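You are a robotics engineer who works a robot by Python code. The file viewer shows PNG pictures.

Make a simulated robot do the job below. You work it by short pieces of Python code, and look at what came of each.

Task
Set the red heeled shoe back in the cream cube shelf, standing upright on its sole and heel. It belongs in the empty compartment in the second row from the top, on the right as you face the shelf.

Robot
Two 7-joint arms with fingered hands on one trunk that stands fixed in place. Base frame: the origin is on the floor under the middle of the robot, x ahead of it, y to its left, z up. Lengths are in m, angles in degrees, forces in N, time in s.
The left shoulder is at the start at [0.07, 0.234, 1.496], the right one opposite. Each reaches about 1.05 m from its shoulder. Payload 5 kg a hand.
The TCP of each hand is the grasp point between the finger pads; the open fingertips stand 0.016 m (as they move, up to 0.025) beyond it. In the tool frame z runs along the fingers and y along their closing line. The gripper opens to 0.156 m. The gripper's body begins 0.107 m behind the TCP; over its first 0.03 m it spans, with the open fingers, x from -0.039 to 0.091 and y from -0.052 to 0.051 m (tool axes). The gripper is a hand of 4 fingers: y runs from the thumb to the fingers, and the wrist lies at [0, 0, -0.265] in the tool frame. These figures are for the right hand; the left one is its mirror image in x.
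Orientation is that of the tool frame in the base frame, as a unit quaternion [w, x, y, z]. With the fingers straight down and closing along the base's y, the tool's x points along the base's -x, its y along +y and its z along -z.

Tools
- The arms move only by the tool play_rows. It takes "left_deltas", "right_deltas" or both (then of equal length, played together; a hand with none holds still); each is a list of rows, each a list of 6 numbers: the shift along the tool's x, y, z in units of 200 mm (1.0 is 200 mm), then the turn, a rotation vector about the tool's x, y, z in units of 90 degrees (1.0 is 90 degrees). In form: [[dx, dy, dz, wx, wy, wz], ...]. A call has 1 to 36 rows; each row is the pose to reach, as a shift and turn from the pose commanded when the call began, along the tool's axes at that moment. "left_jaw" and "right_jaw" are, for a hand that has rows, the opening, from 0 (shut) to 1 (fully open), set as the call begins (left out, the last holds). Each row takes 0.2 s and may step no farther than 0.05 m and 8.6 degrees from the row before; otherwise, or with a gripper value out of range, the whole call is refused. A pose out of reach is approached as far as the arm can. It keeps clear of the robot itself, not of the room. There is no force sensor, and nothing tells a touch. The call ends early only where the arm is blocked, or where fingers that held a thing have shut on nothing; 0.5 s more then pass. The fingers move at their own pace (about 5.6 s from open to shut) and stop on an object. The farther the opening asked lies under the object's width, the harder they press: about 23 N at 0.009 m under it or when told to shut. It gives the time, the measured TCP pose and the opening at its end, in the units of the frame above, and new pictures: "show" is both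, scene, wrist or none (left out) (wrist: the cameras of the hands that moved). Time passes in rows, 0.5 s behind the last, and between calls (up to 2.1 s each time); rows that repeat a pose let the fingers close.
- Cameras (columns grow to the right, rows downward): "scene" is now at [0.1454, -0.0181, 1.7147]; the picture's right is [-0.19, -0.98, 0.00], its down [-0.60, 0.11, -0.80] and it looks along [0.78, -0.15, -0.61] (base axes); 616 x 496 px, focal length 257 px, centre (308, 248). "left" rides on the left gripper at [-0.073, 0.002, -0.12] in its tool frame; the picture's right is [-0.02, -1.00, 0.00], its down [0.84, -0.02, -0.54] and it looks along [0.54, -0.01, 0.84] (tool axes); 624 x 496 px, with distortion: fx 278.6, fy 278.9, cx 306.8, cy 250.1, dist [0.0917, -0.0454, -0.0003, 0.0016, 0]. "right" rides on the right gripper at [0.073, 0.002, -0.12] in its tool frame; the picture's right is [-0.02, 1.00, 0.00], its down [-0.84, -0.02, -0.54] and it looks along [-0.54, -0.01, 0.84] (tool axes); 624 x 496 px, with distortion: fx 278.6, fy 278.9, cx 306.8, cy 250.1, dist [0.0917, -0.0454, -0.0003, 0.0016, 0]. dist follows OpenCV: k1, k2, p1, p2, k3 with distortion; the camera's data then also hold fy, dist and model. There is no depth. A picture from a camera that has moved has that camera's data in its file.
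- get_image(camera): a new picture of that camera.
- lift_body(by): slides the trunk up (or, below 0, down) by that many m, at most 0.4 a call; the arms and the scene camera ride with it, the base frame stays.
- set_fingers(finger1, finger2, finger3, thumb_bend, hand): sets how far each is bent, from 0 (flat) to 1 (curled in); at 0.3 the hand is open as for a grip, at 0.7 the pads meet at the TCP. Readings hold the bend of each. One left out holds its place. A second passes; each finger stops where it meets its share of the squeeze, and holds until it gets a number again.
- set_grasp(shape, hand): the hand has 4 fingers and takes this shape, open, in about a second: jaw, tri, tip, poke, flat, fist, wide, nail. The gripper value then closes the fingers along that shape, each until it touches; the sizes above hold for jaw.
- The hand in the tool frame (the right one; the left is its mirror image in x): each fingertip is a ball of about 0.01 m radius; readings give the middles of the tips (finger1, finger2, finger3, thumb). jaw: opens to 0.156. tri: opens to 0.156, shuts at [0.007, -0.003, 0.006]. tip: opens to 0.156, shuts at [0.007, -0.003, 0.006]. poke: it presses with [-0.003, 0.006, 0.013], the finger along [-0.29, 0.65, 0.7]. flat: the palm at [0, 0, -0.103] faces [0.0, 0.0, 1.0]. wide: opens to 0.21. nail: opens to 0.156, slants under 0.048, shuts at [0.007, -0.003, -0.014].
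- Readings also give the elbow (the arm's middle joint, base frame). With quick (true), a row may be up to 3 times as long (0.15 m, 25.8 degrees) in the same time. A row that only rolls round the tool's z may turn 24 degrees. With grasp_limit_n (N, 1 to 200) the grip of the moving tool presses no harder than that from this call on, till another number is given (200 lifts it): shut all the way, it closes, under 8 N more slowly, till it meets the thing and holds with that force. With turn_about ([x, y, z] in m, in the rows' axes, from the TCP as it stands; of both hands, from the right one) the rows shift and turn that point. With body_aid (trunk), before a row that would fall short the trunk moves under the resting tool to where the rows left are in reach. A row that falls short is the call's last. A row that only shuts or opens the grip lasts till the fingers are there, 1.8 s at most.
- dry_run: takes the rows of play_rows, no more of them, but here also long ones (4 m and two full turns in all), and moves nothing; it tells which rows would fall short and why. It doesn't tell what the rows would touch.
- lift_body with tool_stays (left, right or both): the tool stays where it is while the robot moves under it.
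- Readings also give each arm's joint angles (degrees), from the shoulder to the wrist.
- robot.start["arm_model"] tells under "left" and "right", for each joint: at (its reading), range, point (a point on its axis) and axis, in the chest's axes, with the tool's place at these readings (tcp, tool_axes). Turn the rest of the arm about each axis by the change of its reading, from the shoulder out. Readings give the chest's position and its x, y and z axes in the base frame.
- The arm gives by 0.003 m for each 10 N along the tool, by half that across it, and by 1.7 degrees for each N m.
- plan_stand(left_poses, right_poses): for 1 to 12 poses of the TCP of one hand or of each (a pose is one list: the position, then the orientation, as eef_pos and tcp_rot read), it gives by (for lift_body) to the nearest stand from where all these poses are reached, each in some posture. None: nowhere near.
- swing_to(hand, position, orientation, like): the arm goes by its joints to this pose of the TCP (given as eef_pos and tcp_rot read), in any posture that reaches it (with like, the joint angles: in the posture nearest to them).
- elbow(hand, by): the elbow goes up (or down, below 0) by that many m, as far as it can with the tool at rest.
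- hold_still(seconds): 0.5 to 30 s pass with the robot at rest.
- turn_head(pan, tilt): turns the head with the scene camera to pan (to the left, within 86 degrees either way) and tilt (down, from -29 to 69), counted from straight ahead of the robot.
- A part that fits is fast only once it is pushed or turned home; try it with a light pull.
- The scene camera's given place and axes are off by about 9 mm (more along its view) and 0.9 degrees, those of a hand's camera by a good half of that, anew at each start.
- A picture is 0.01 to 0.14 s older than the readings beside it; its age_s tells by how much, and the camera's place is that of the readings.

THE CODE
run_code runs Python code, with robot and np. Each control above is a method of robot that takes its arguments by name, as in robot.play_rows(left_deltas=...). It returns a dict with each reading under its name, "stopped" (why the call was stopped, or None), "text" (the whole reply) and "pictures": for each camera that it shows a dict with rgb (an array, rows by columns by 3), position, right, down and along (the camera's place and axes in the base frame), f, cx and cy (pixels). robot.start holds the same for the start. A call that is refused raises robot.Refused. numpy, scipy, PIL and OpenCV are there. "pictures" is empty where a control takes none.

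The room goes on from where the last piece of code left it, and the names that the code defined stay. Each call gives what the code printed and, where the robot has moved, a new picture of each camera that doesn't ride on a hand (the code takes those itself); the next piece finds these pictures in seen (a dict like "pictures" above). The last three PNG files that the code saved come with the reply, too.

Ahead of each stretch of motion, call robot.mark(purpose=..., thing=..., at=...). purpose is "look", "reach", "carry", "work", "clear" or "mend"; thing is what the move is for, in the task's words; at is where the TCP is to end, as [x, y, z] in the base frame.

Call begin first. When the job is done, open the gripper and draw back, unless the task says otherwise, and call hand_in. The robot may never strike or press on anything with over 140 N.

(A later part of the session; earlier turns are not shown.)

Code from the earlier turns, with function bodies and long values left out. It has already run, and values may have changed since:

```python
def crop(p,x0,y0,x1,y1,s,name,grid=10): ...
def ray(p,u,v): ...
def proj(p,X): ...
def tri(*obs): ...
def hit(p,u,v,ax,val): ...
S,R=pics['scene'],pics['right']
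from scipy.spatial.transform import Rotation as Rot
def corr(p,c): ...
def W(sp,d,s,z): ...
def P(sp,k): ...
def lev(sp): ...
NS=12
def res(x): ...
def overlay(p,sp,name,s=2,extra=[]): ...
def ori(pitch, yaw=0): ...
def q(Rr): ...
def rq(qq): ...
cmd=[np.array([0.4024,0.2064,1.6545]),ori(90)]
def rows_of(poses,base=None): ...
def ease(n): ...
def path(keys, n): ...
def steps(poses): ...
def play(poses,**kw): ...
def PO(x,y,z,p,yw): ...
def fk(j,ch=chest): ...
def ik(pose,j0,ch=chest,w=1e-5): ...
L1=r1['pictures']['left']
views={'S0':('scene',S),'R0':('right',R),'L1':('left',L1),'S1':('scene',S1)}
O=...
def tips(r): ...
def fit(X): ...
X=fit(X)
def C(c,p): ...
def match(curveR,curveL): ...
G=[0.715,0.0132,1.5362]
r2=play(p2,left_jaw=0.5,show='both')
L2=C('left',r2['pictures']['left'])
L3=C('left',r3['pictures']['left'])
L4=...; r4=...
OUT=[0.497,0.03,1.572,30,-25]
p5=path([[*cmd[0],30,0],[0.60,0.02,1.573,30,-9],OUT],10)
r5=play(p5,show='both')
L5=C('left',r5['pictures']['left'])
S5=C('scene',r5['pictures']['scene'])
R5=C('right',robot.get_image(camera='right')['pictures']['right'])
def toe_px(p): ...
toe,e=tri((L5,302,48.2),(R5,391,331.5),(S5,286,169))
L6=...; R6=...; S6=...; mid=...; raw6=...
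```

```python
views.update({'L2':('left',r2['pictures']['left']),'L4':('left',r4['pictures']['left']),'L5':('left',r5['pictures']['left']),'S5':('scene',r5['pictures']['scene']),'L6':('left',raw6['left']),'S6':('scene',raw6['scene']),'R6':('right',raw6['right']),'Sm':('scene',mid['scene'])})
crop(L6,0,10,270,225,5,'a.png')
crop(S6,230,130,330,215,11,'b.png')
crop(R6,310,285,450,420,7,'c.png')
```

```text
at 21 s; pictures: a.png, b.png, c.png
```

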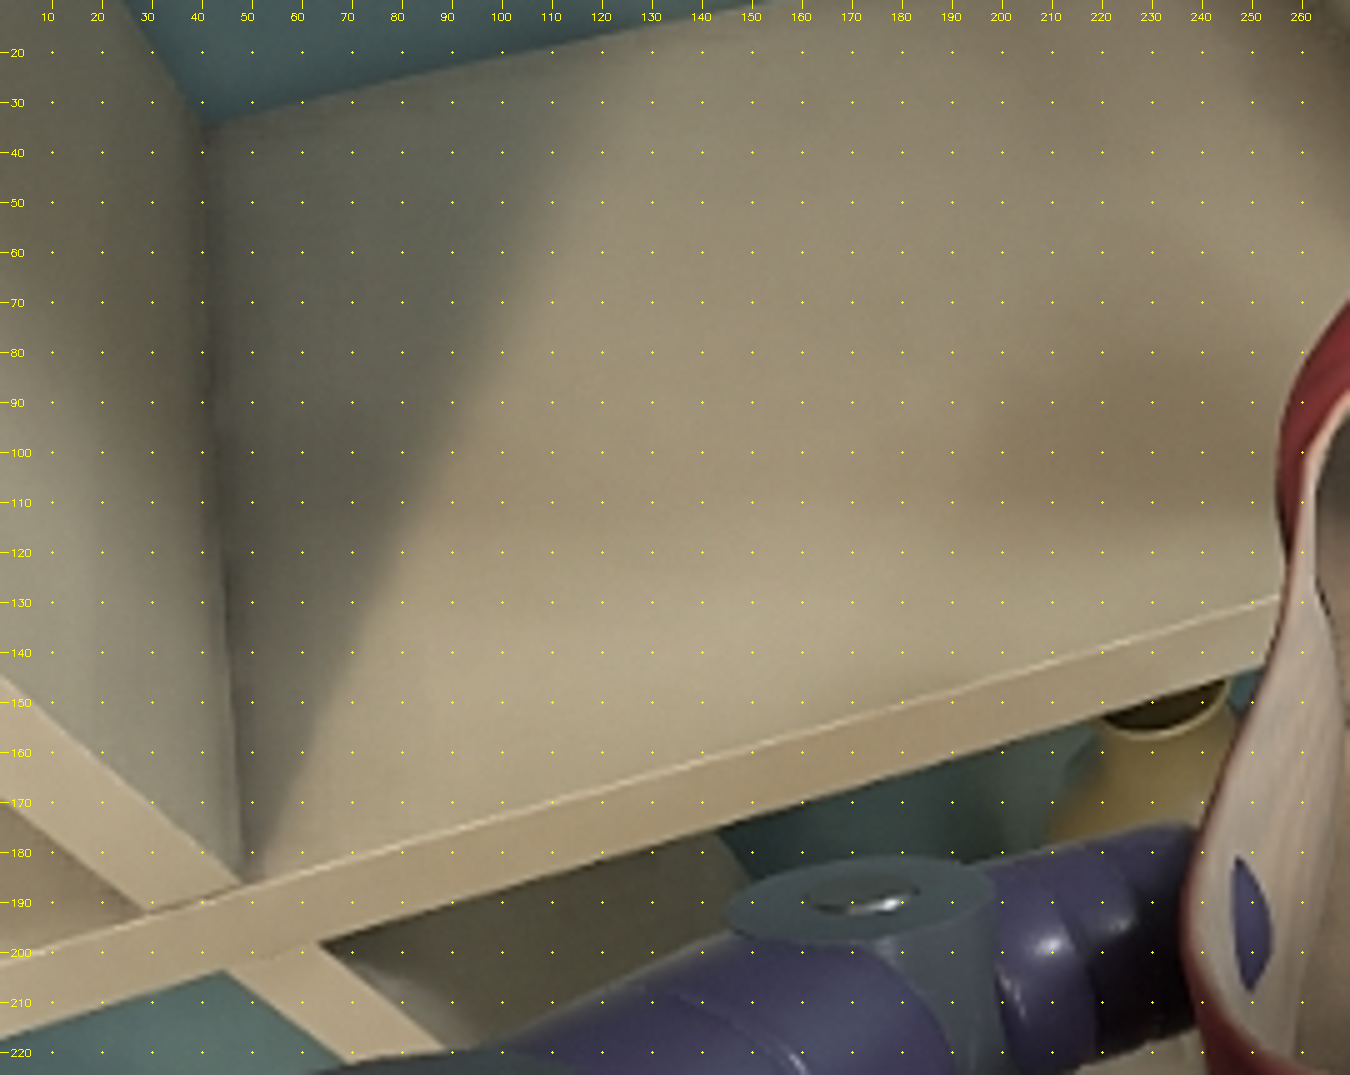

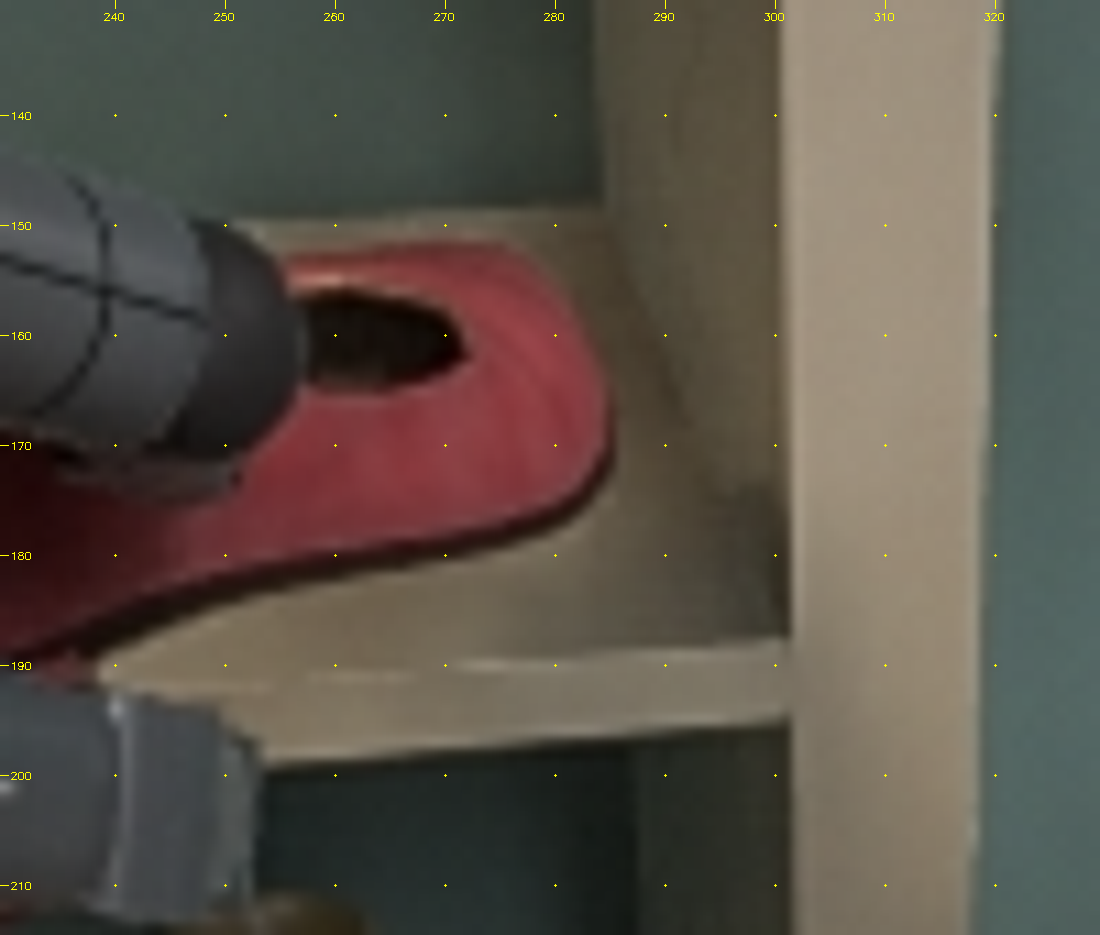

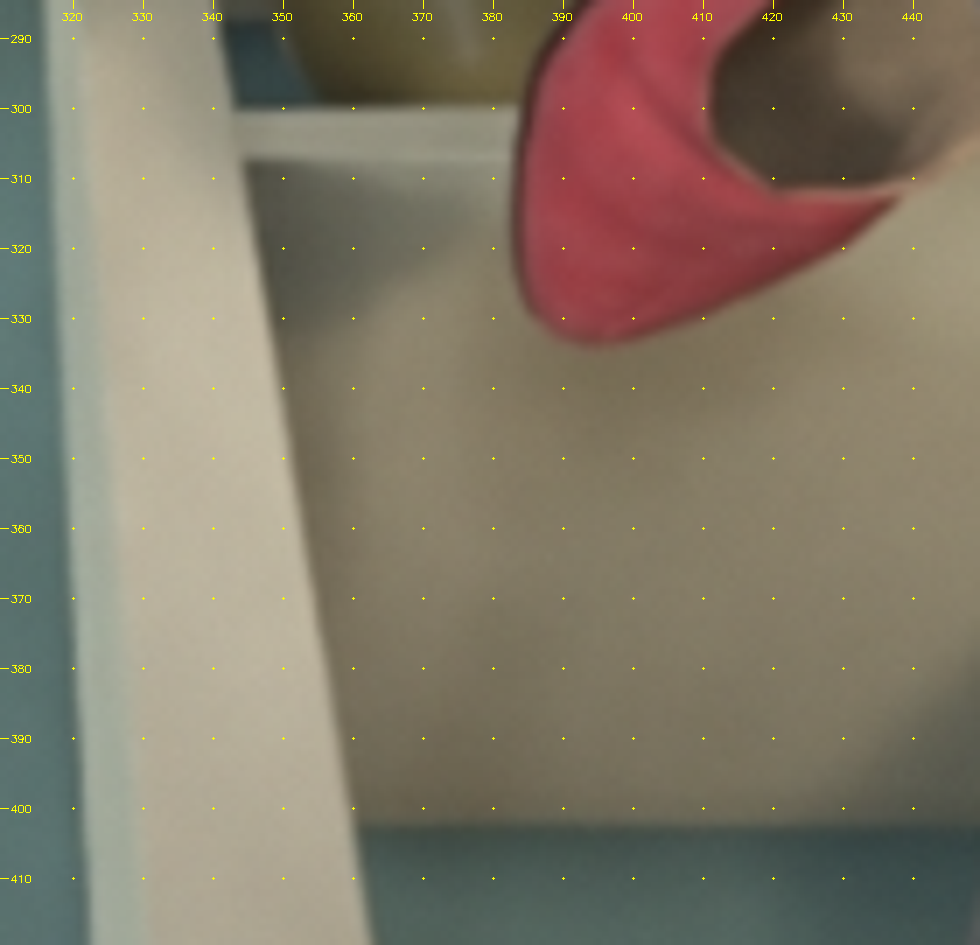

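```python
O+=[('L6',('F','a','f2'),(48.5,186.5)),('L6',('F','b','f2'),(29.5,192)),('L6',('F','a','c2'),(63,198.2)),('L6',('F','b','c2'),(44.5,203.7)),('L6',('B','a','f2'),(40.5,34.5)),('S6',('F','i','f2'),(301.3,187.6)),('S6',('F','i','c2'),(301.4,195.2)),('S6',('B','i','f2'),(284.5,148)),('R6',('F','i','f2'),(344.3,307.4)),('R6',('F','i','c2'),(343,300.3))]
X=fit(X)
print('top-f2',X[8]-X[10])
print('scene',hit(C('scene',S),301,168,0,X[0]),hit(C('scene',raw6['scene']),301.3,187.6,0,X[0]))
print('right',hit(C('right',R),346.5,326,0,X[0]),hit(C('right',raw6['right']),344.3,307.4,0,X[0]))
print('left',hit(C('left',L1),340,193.7,0,X[0]),hit(C('left',raw6['left']),250,130.5,0,X[0]),hit(C('left',raw6['left']),150,158.7,0,X[0]))
# sag
toe0=np.array([0.9366,0.0159,1.5121]);ht=np.array([0.692,0.0133,1.585]);piv=np.array([0.721,0.0135,1.533])
for a in [0,1,2,3]:
    Rr=Rot.from_euler('y',a,degrees=True);print(a,proj(L3,piv+Rr.apply(toe0-piv))[0],proj(L3,piv+Rr.apply(ht-piv))[0])
cmd[0]=cmd[0]+[0,0,-0.65]
IN=[0.803,0.057,0.862,28,-3]
p7=path([[*cmd[0],30,-25],[0.64,0.052,0.89,29,-12],IN],13)
print(steps(p7))
toe_t=ori(30).inv().apply(toe0-G)
print(np.array([p+Rr.apply(toe_t) for p,Rr in p7]))
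print(robot.dry_run(left_deltas=rows_of(p7+[PO(0.803,0.057,0.84,28,-3)]))['text'])
```

```text
[ 0.7328 -0.1631  0.0023  0.0427  0.0193  0.3388  0.3375  0.3305  1.496   1.1343  0.7991  0.3569] [0.0016 0.0013 0.0041 0.0006 0.0004 0.0012 0.0021 0.0025 0.0013 0.002  0.0014 0.0062]
[[ 0.0028 -0.0037  0.0185  0.0014  0.0057  0.0015]
 [ 0.     -0.0003 -0.0024  0.001   0.0044  0.0007]
 [ 0.0036  0.0008  0.0009  0.0079 -0.0013  0.0055]]
[-0.2  0.1  0.7  0.   0.1  0.5 -0.4 -0.2 -0.6 -0.2 -0.1  0.3 -0.1  0.3  0.1  0.6  0.1  0.2  0.  -0.6  1.1 -0.1  0.3 -0.1  0.9  0.  -0.2  0.4  0.4
  0.7 -0.5 -0.4 -0.9 -0.1  0.  -0.1  0.3 -0.  -0.5  0.2  0.  -0.7  1.2  0.1 -0.2  1.2 -0.3 -0.2 -0.2 -0.5 -0.2  0.7  0.2  0.1  2.1 -0.1  1.1  0.2
 -0.8  0.  -0.6 -0.6  1.1  0.1 -0.3  0.1  0.3  0.5  1.4 -0.3  0.9  0.1 -1.6 -0.8 -0.6  0.7  0.4  0.5 -1.1 -0.1  0.9 -0.3  1.5  0.3 -0.5  0.9  0.2
 -0.2 -0.9 -0.  -0.1 -1.2 -0.1 -0.1 -0.1 -0.4 -0.3 -0.3 -0.5 -0.5 -0.3 -0.1  1.3 -1.  -0.  -0.2 -0.3  0.7 -0.2  0.6 -0.3 -0.  -0.1 -0.5  0.5 -0.6
  2.1  0.1  0.5  0.1  0.  -0.1 -0.5  0.2  0.7  0.1  1.2  0.3  0.2  1.3 -0.2  0.9]
top-f2 0.6969543284102299
scene [ 0.7328 -0.1203  1.4967] [ 0.7328 -0.1206  0.7988]
right [ 0.7328 -0.1216  1.4957] [ 0.7328 -0.1198  0.7999]
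left [ 0.7328 -0.0234  1.4945] [ 0.7328 -0.006   0.7987] [0.7328 0.1153 0.7986]
0 [298.1936  42.0603] [290.9175 230.1974]
1 [298.2092  46.9871] [290.9573 226.8292]
2 [298.2234  51.8264] [290.9993 223.4621]
3 [298.2364  56.581 ] [291.0432 220.0991]
(np.float64(0.03284908272509342), np.float64(2.5002481405924275))
[[ 0.7111 -0.055   0.8956]
 [ 0.7293 -0.0457  0.8922]
 [ 0.7528 -0.0341  0.8879]
 [ 0.7808 -0.021   0.8828]
 [ 0.8121 -0.0076  0.8774]
 [ 0.8454  0.0046  0.8718]
 [ 0.8793  0.0149  0.8663]
 [ 0.9126  0.0241  0.8612]
 [ 0.9438  0.032   0.8566]
 [ 0.9717  0.0384  0.8527]
 [ 0.9951  0.043   0.8495]
 [ 1.0131  0.0462  0.8472]
 [ 1.0251  0.0481  0.8456]]
every row is in reach
left fingertips at the last pose, as now bent (base frame): [[0.821, 0.088, 0.857], [0.8, 0.083, 0.818], [0.796, 0.03, 0.819], [0.817, 0.024, 0.857]]
at 21 s; pictures: scene
```

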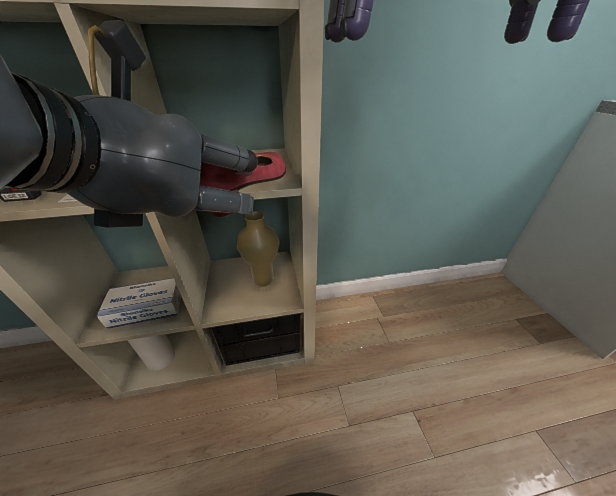

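```python
PL=[0.803,0.057,0.8385,29.1,-3]
p7=path([[*cmd[0],30,-25],[0.64,0.052,0.89,29.4,-12],[0.765,0.057,0.866,29.1,-4.5],[0.802,0.057,0.852,29.1,-3]],13)+[PO(0.803,0.057,z,29.1,-3) for z in (0.845,0.841,0.8385)]
print(steps(p7))
d=robot.dry_run(left_deltas=rows_of(p7));print(d['text'])
if d['text'].startswith('every row'):
    robot.mark(purpose='carry',thing='red heeled shoe',at=PL[:3])
    r7=play(p7,show='both')
    L7=C('left',r7['pictures']['left']);S7=C('scene',r7['pictures']['scene']);R7=C('right',robot.get_image(camera='right')['pictures']['right'])
    overlay(L7,X[:NS],'a.png');crop(R7,330,270,500,430,6,'b.png',20);crop(S7,140,100,320,220,7,'c.png',20);print(toe_px(L7))
```

```text
(np.float64(0.033090154762440434), np.float64(2.501359413208194))
every row is in reach
left fingertips at the last pose, as now bent (base frame): [[0.821, 0.088, 0.855], [0.799, 0.083, 0.817], [0.796, 0.03, 0.817], [0.818, 0.024, 0.855]]
stopped None
time_s: 24.5
left_eef_pos: [0.8041, 0.058, 0.8399]
left_tcp_rot: [0.507, 0.024, 0.861, -0.014]
left_grip_width: 0.0438
left_shape: jaw
left_bend: [0.59, 0.62, 0.62, 0.58]
left_fingertips: [[-0.0219, 0.0323, 0.006], [0.022, 0.0262, 0.0059], [0.0218, -0.0278, 0.0042], [-0.0227, -0.0325, 0.0057]]
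left_joint angles: [-55.6, 144.4, 70.0, 93.5, -116.6, 55.6, -22.2]
left_elbow: [0.3286, 0.4119, 1.0074]
left joints allow a turn about the tool's z of: [150.0, -200.0]
trunk travel left (down, up): [-0.232, 0.708]
chest position: [-0.0002, -0.0, 0.8448]
chest axes: [[1.0, 0.0, -0.0003], [0.0, 1.0, 0.0], [0.0003, 0.0, 1.0]]
head pan, tilt: [-10.8, 37.3]
46.47285431459078
at 24 s; pictures: scene, a.png, b.png, c.png
```

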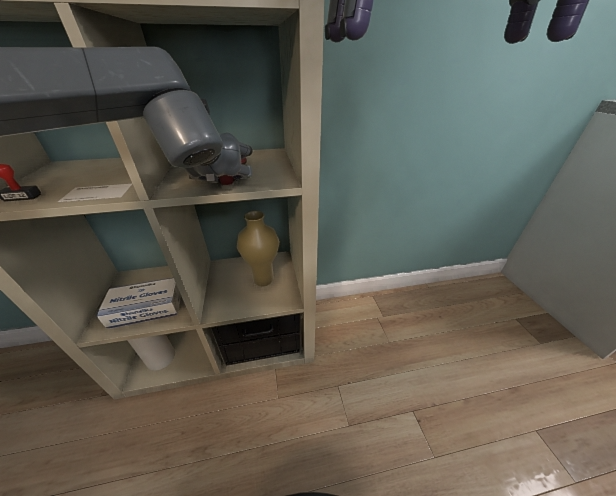

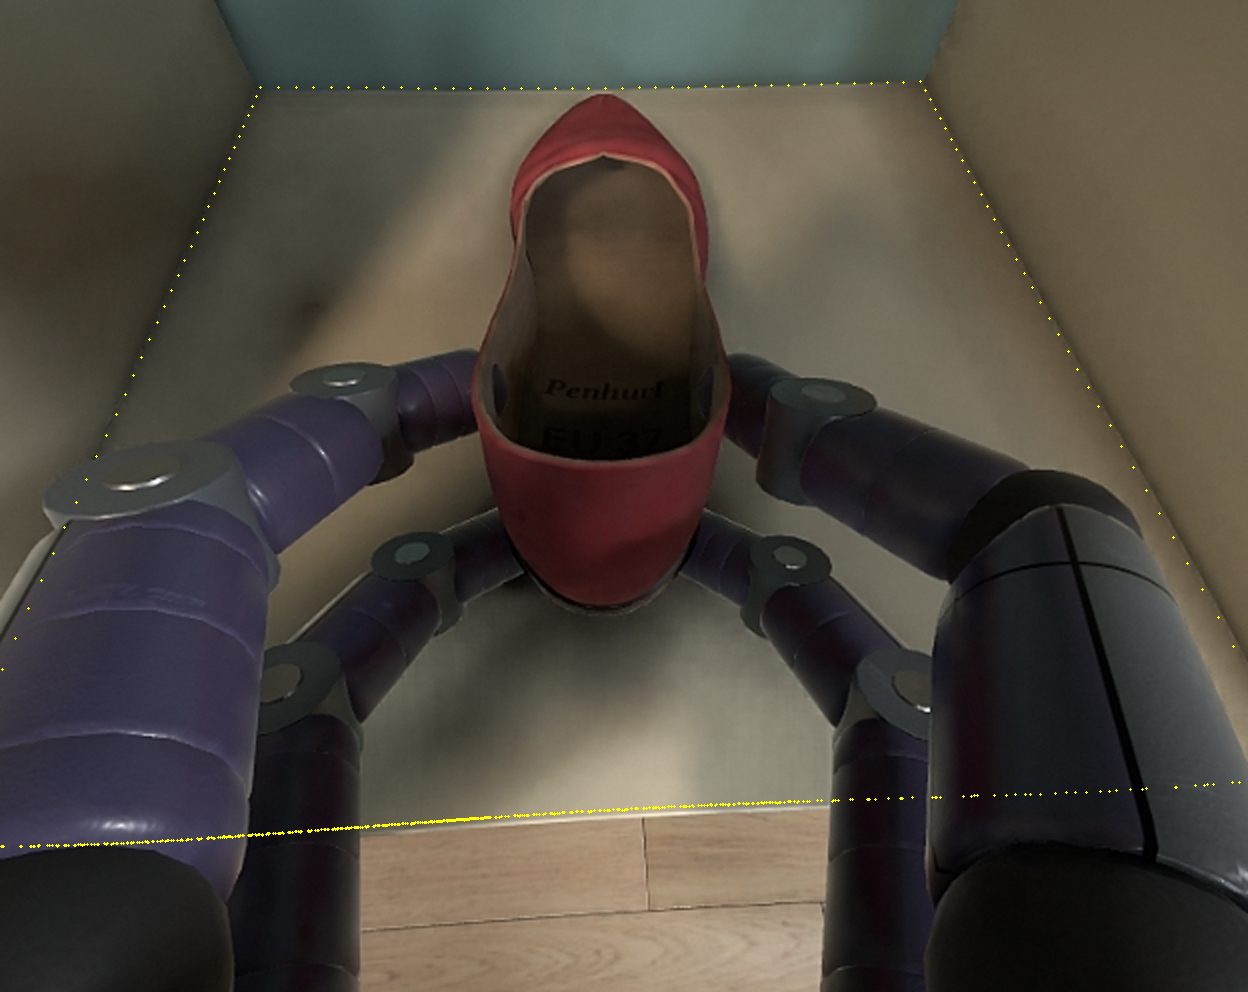

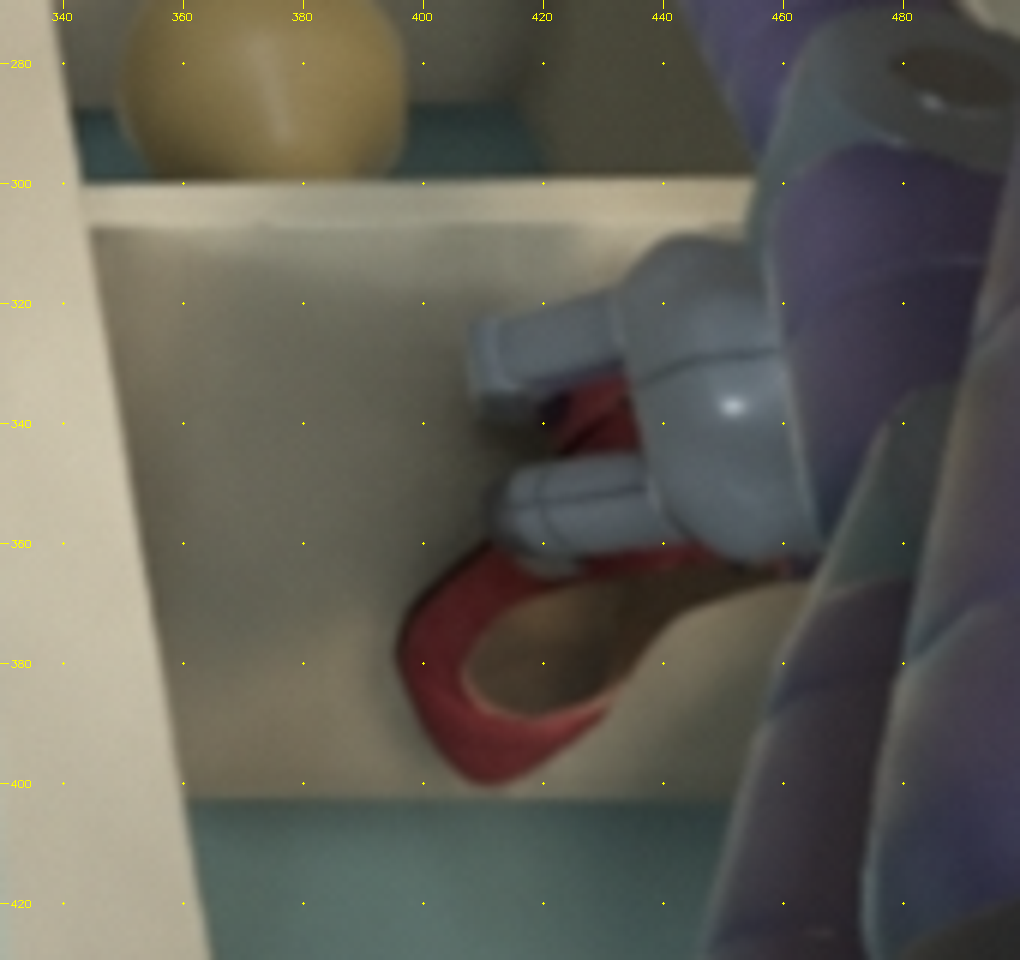

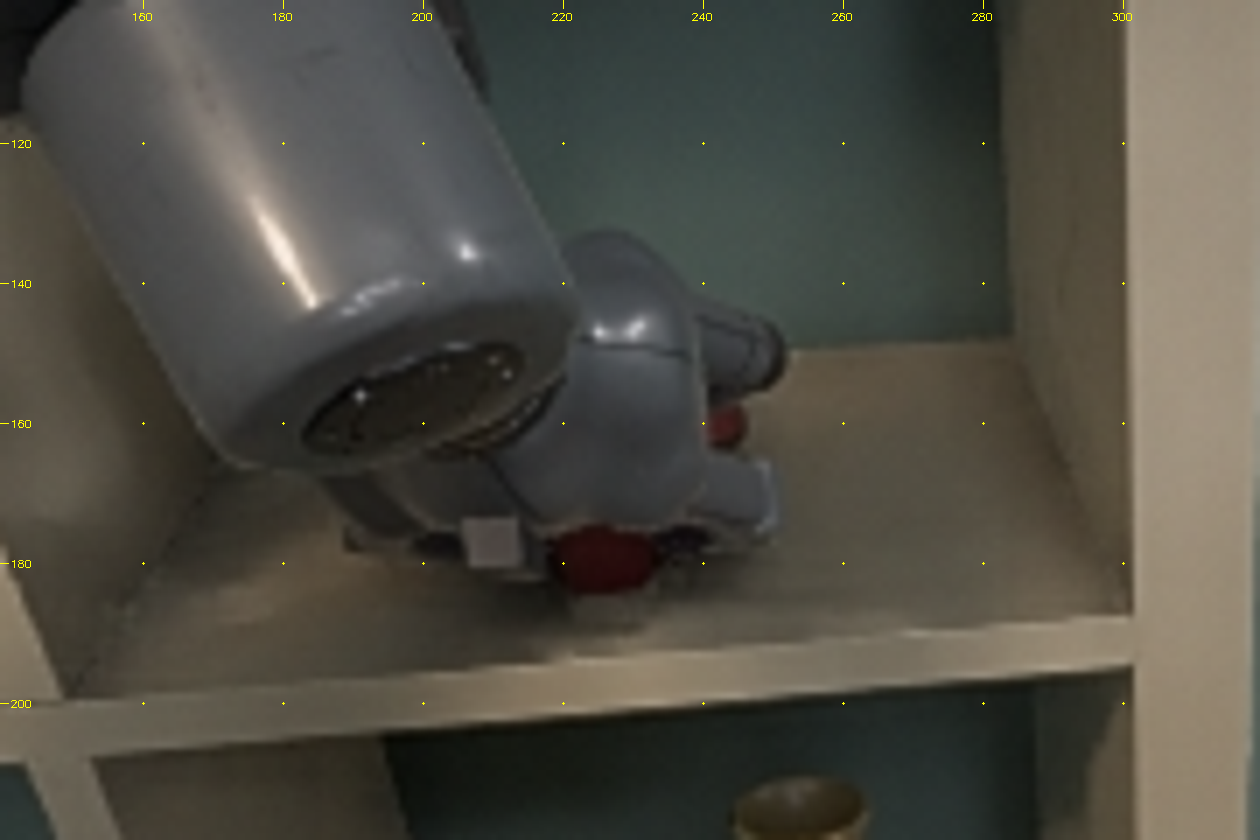

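```python
BACK=[0.56,0.16,0.94,30,-8]
robot.mark(purpose='clear',thing='red heeled shoe',at=PL[:3])
r8=play([tuple(cmd)],left_jaw=0.6,show='both')
L8=C('left',r8['pictures']['left'])
overlay(L8,X[:NS],'a.png')
p9=path([PL,[0.715,0.062,0.885,29.3,-3],[0.59,0.12,0.94,30,-3]],9)
print(steps(p9),robot.dry_run(left_deltas=rows_of(p9))['text'])
print(np.array([p for p,_ in p9]))
```

```text
stopped None
time_s: 25.8
left_eef_pos: [0.8041, 0.0552, 0.8374]
left_tcp_rot: [0.507, 0.024, 0.861, -0.014]
left_grip_width: 0.0919
left_shape: jaw
left_bend: [0.46, 0.46, 0.46, 0.47]
left_fingertips: [[-0.022, 0.0554, 0.0064], [0.0224, 0.055, 0.0059], [0.0224, -0.056, 0.0059], [-0.0213, -0.0559, 0.006]]
left_joint angles: [-55.6, 144.4, 69.9, 93.6, -116.7, 55.5, -22.1]
left_elbow: [0.3286, 0.4119, 1.0074]
left joints allow a turn about the tool's z of: [150.0, -200.0]
trunk travel left (down, up): [-0.232, 0.708]
chest position: [-0.0003, -0.0, 0.8448]
chest axes: [[1.0, 0.0, -0.0002], [0.0, 1.0, 0.0], [0.0002, 0.0, 1.0]]
head pan, tilt: [-10.8, 37.3]
(np.float64(0.03653315246836818), np.float64(0.16410224748340244)) every row is in reach
left fingertips at the last pose, as now bent (base frame): [[0.61, 0.175, 0.957], [0.588, 0.176, 0.918], [0.582, 0.064, 0.918], [0.604, 0.063, 0.957]]
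[[0.79   0.0571 0.8458]
 [0.7689 0.0579 0.8573]
 [0.7415 0.0596 0.8718]
 [0.7102 0.0626 0.8873]
 [0.6779 0.0704 0.9025]
 [0.6475 0.0836 0.9163]
 [0.6215 0.0986 0.9274]
 [0.6019 0.1115 0.9354]
 [0.59   0.12   0.94  ]]
at 26 s; pictures: scene, a.png
```

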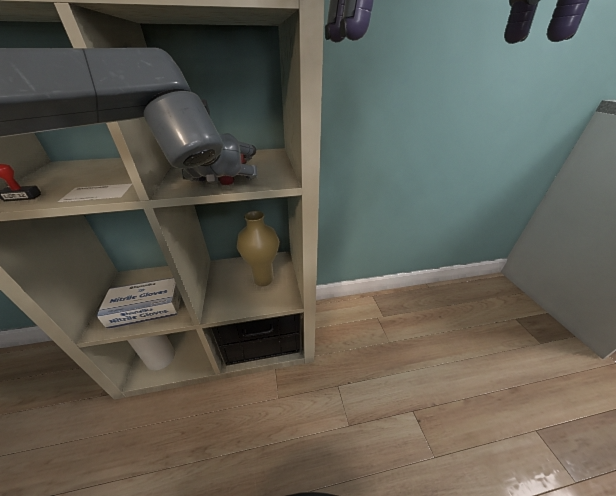

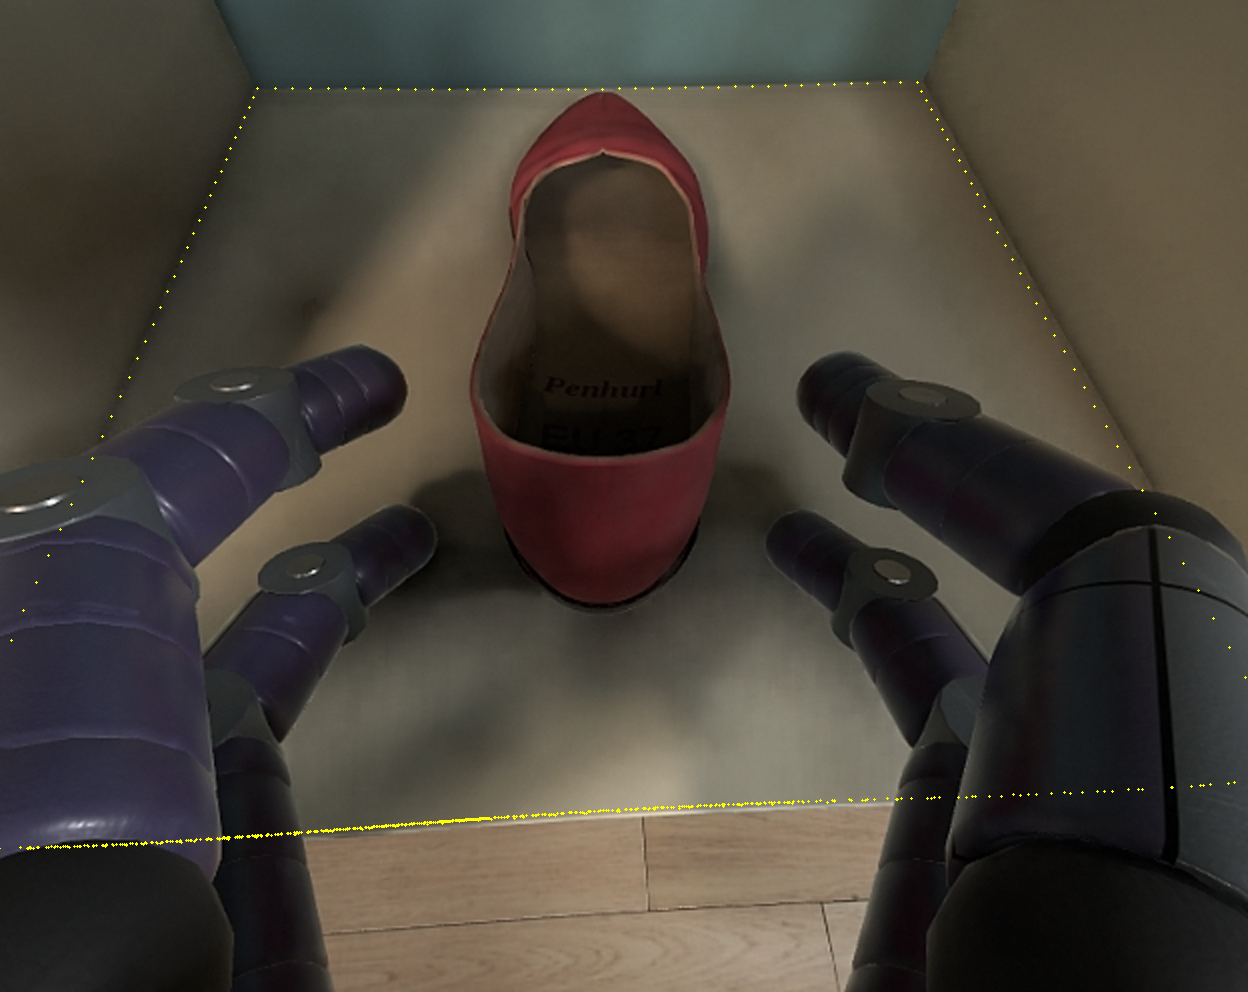

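```python
robot.mark(purpose='clear',thing='red heeled shoe',at=[0.59,0.12,0.94])
r9=play(p9,left_jaw=1.0,show='both')
L9=C('left',r9['pictures']['left']);S9=C('scene',r9['pictures']['scene']);R9=C('right',robot.get_image(camera='right')['pictures']['right'])
overlay(L9,X[:NS],'a.png');crop(R9,330,270,500,430,6,'b.png',10);crop(S9,140,100,320,220,7,'c.png',10)
```

```text
stopped None
time_s: 28.1
left_eef_pos: [0.5905, 0.1199, 0.9413]
left_tcp_rot: [0.501, 0.024, 0.865, -0.014]
left_grip_width: 0.1551
left_shape: jaw
left_bend: [0.3, 0.3, 0.3, 0.3]
left_fingertips: [[-0.0218, 0.0871, 0.0064], [0.0216, 0.0876, 0.0078], [0.0215, -0.0882, 0.006], [-0.0225, -0.0878, 0.0068]]
left_joint angles: [-37.2, 120.7, 77.3, 122.8, -102.6, 73.7, -26.3]
left_elbow: [0.2016, 0.5211, 1.0064]
left joints allow a turn about the tool's z of: [140.0, -200.0]
trunk travel left (down, up): [-0.232, 0.708]
chest position: [-0.0002, -0.0001, 0.8453]
chest axes: [[1.0, -0.0001, -0.0002], [0.0001, 1.0, 0.0001], [0.0002, -0.0001, 1.0]]
head pan, tilt: [-10.8, 37.3]
at 28 s; pictures: scene, a.png, b.png, c.png
```

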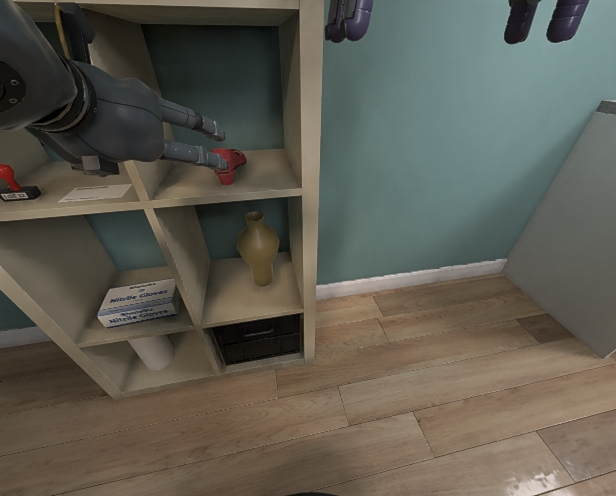

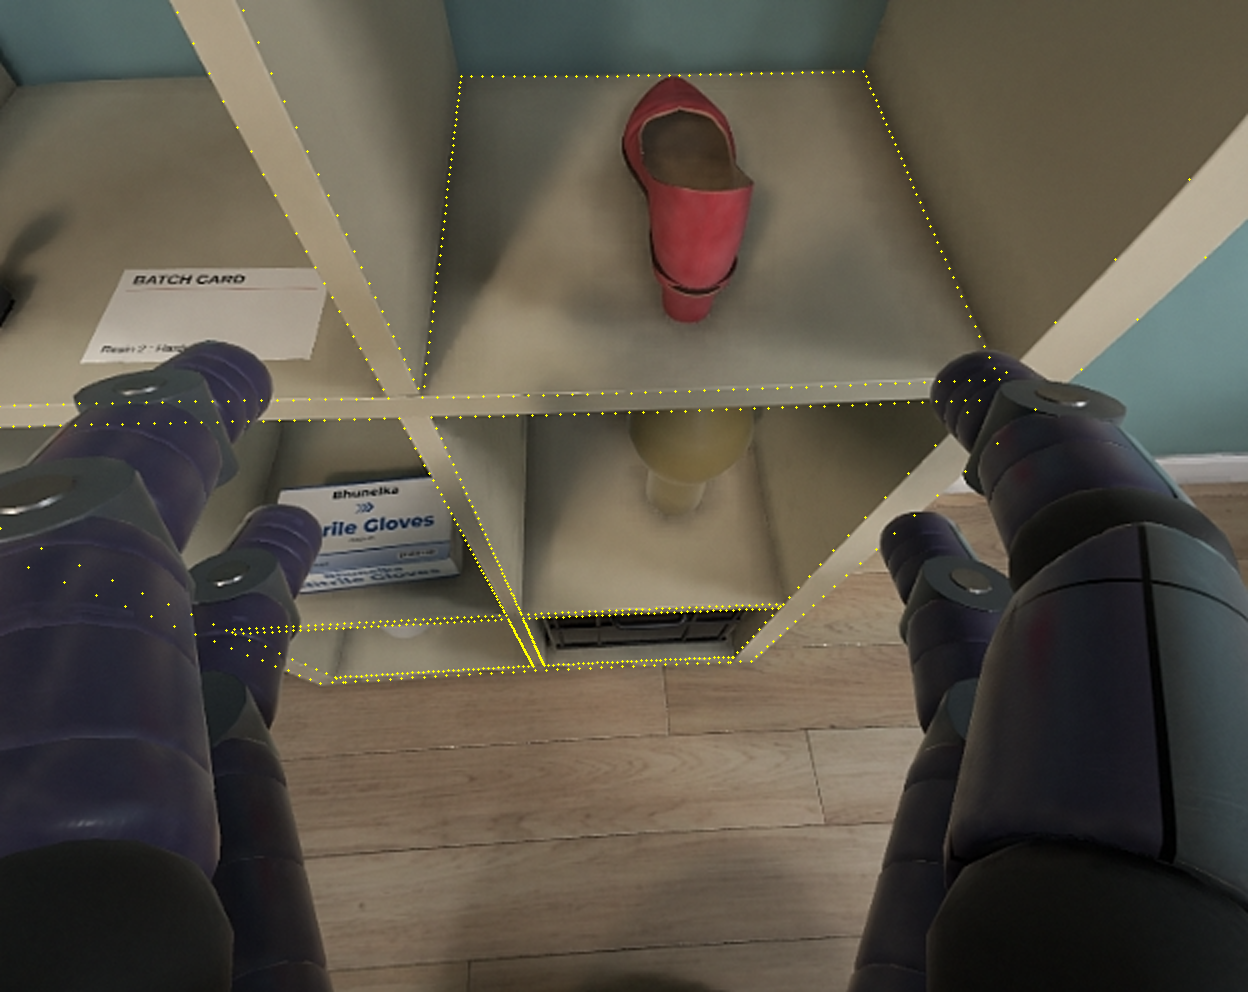

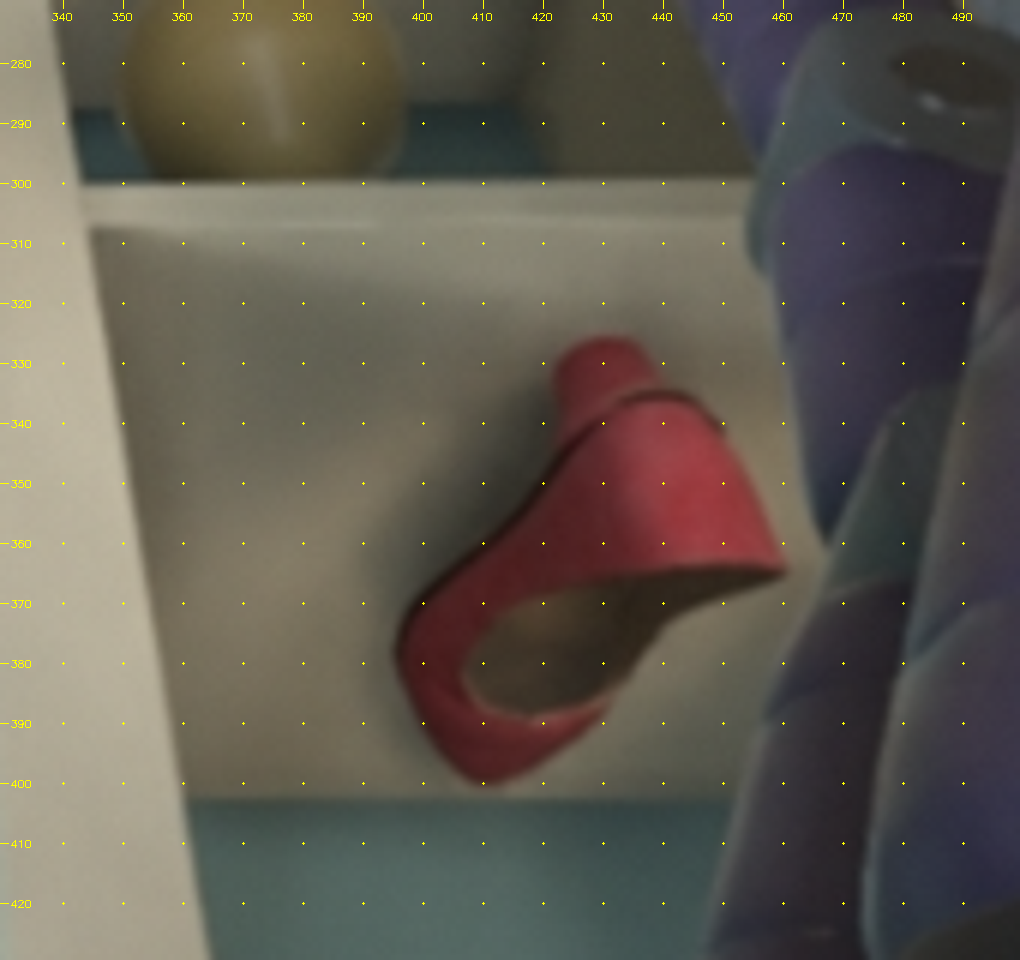

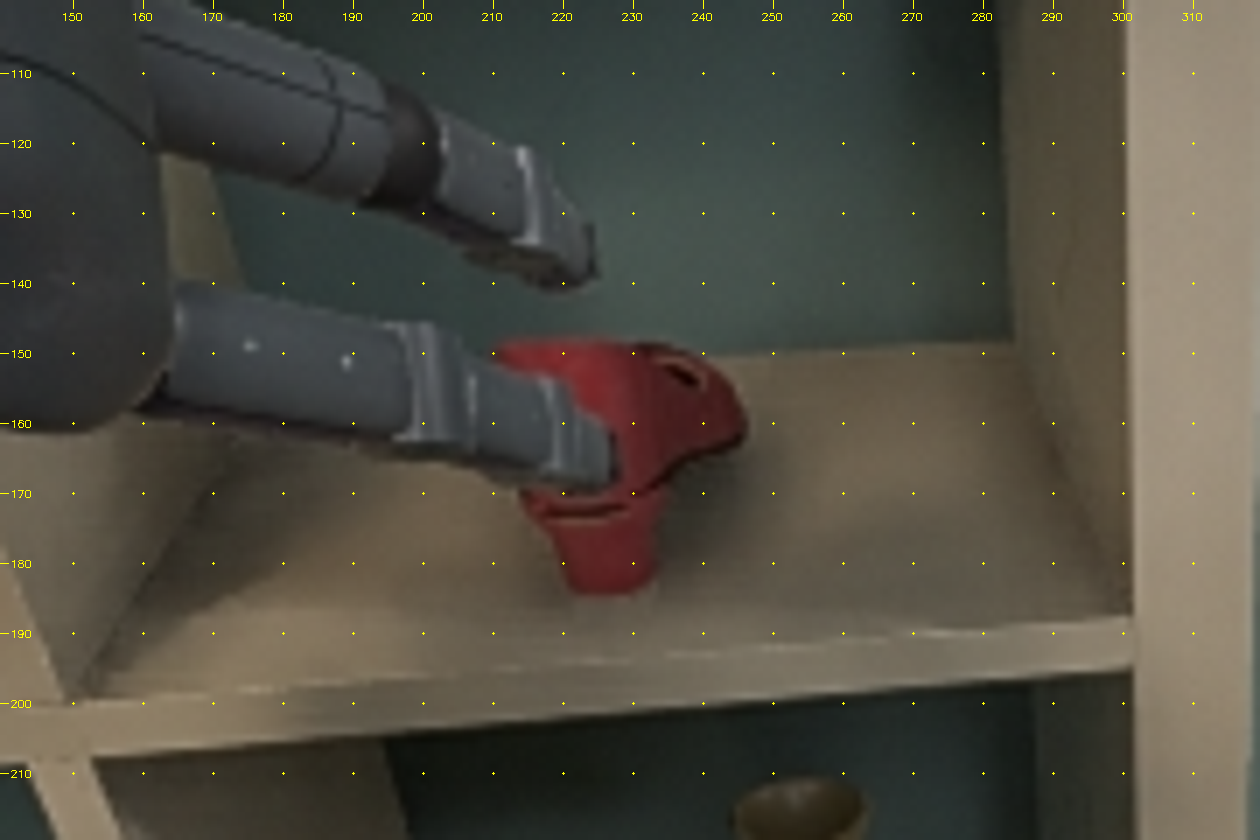

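Request:
hand_in()

```text
Handed in.
```

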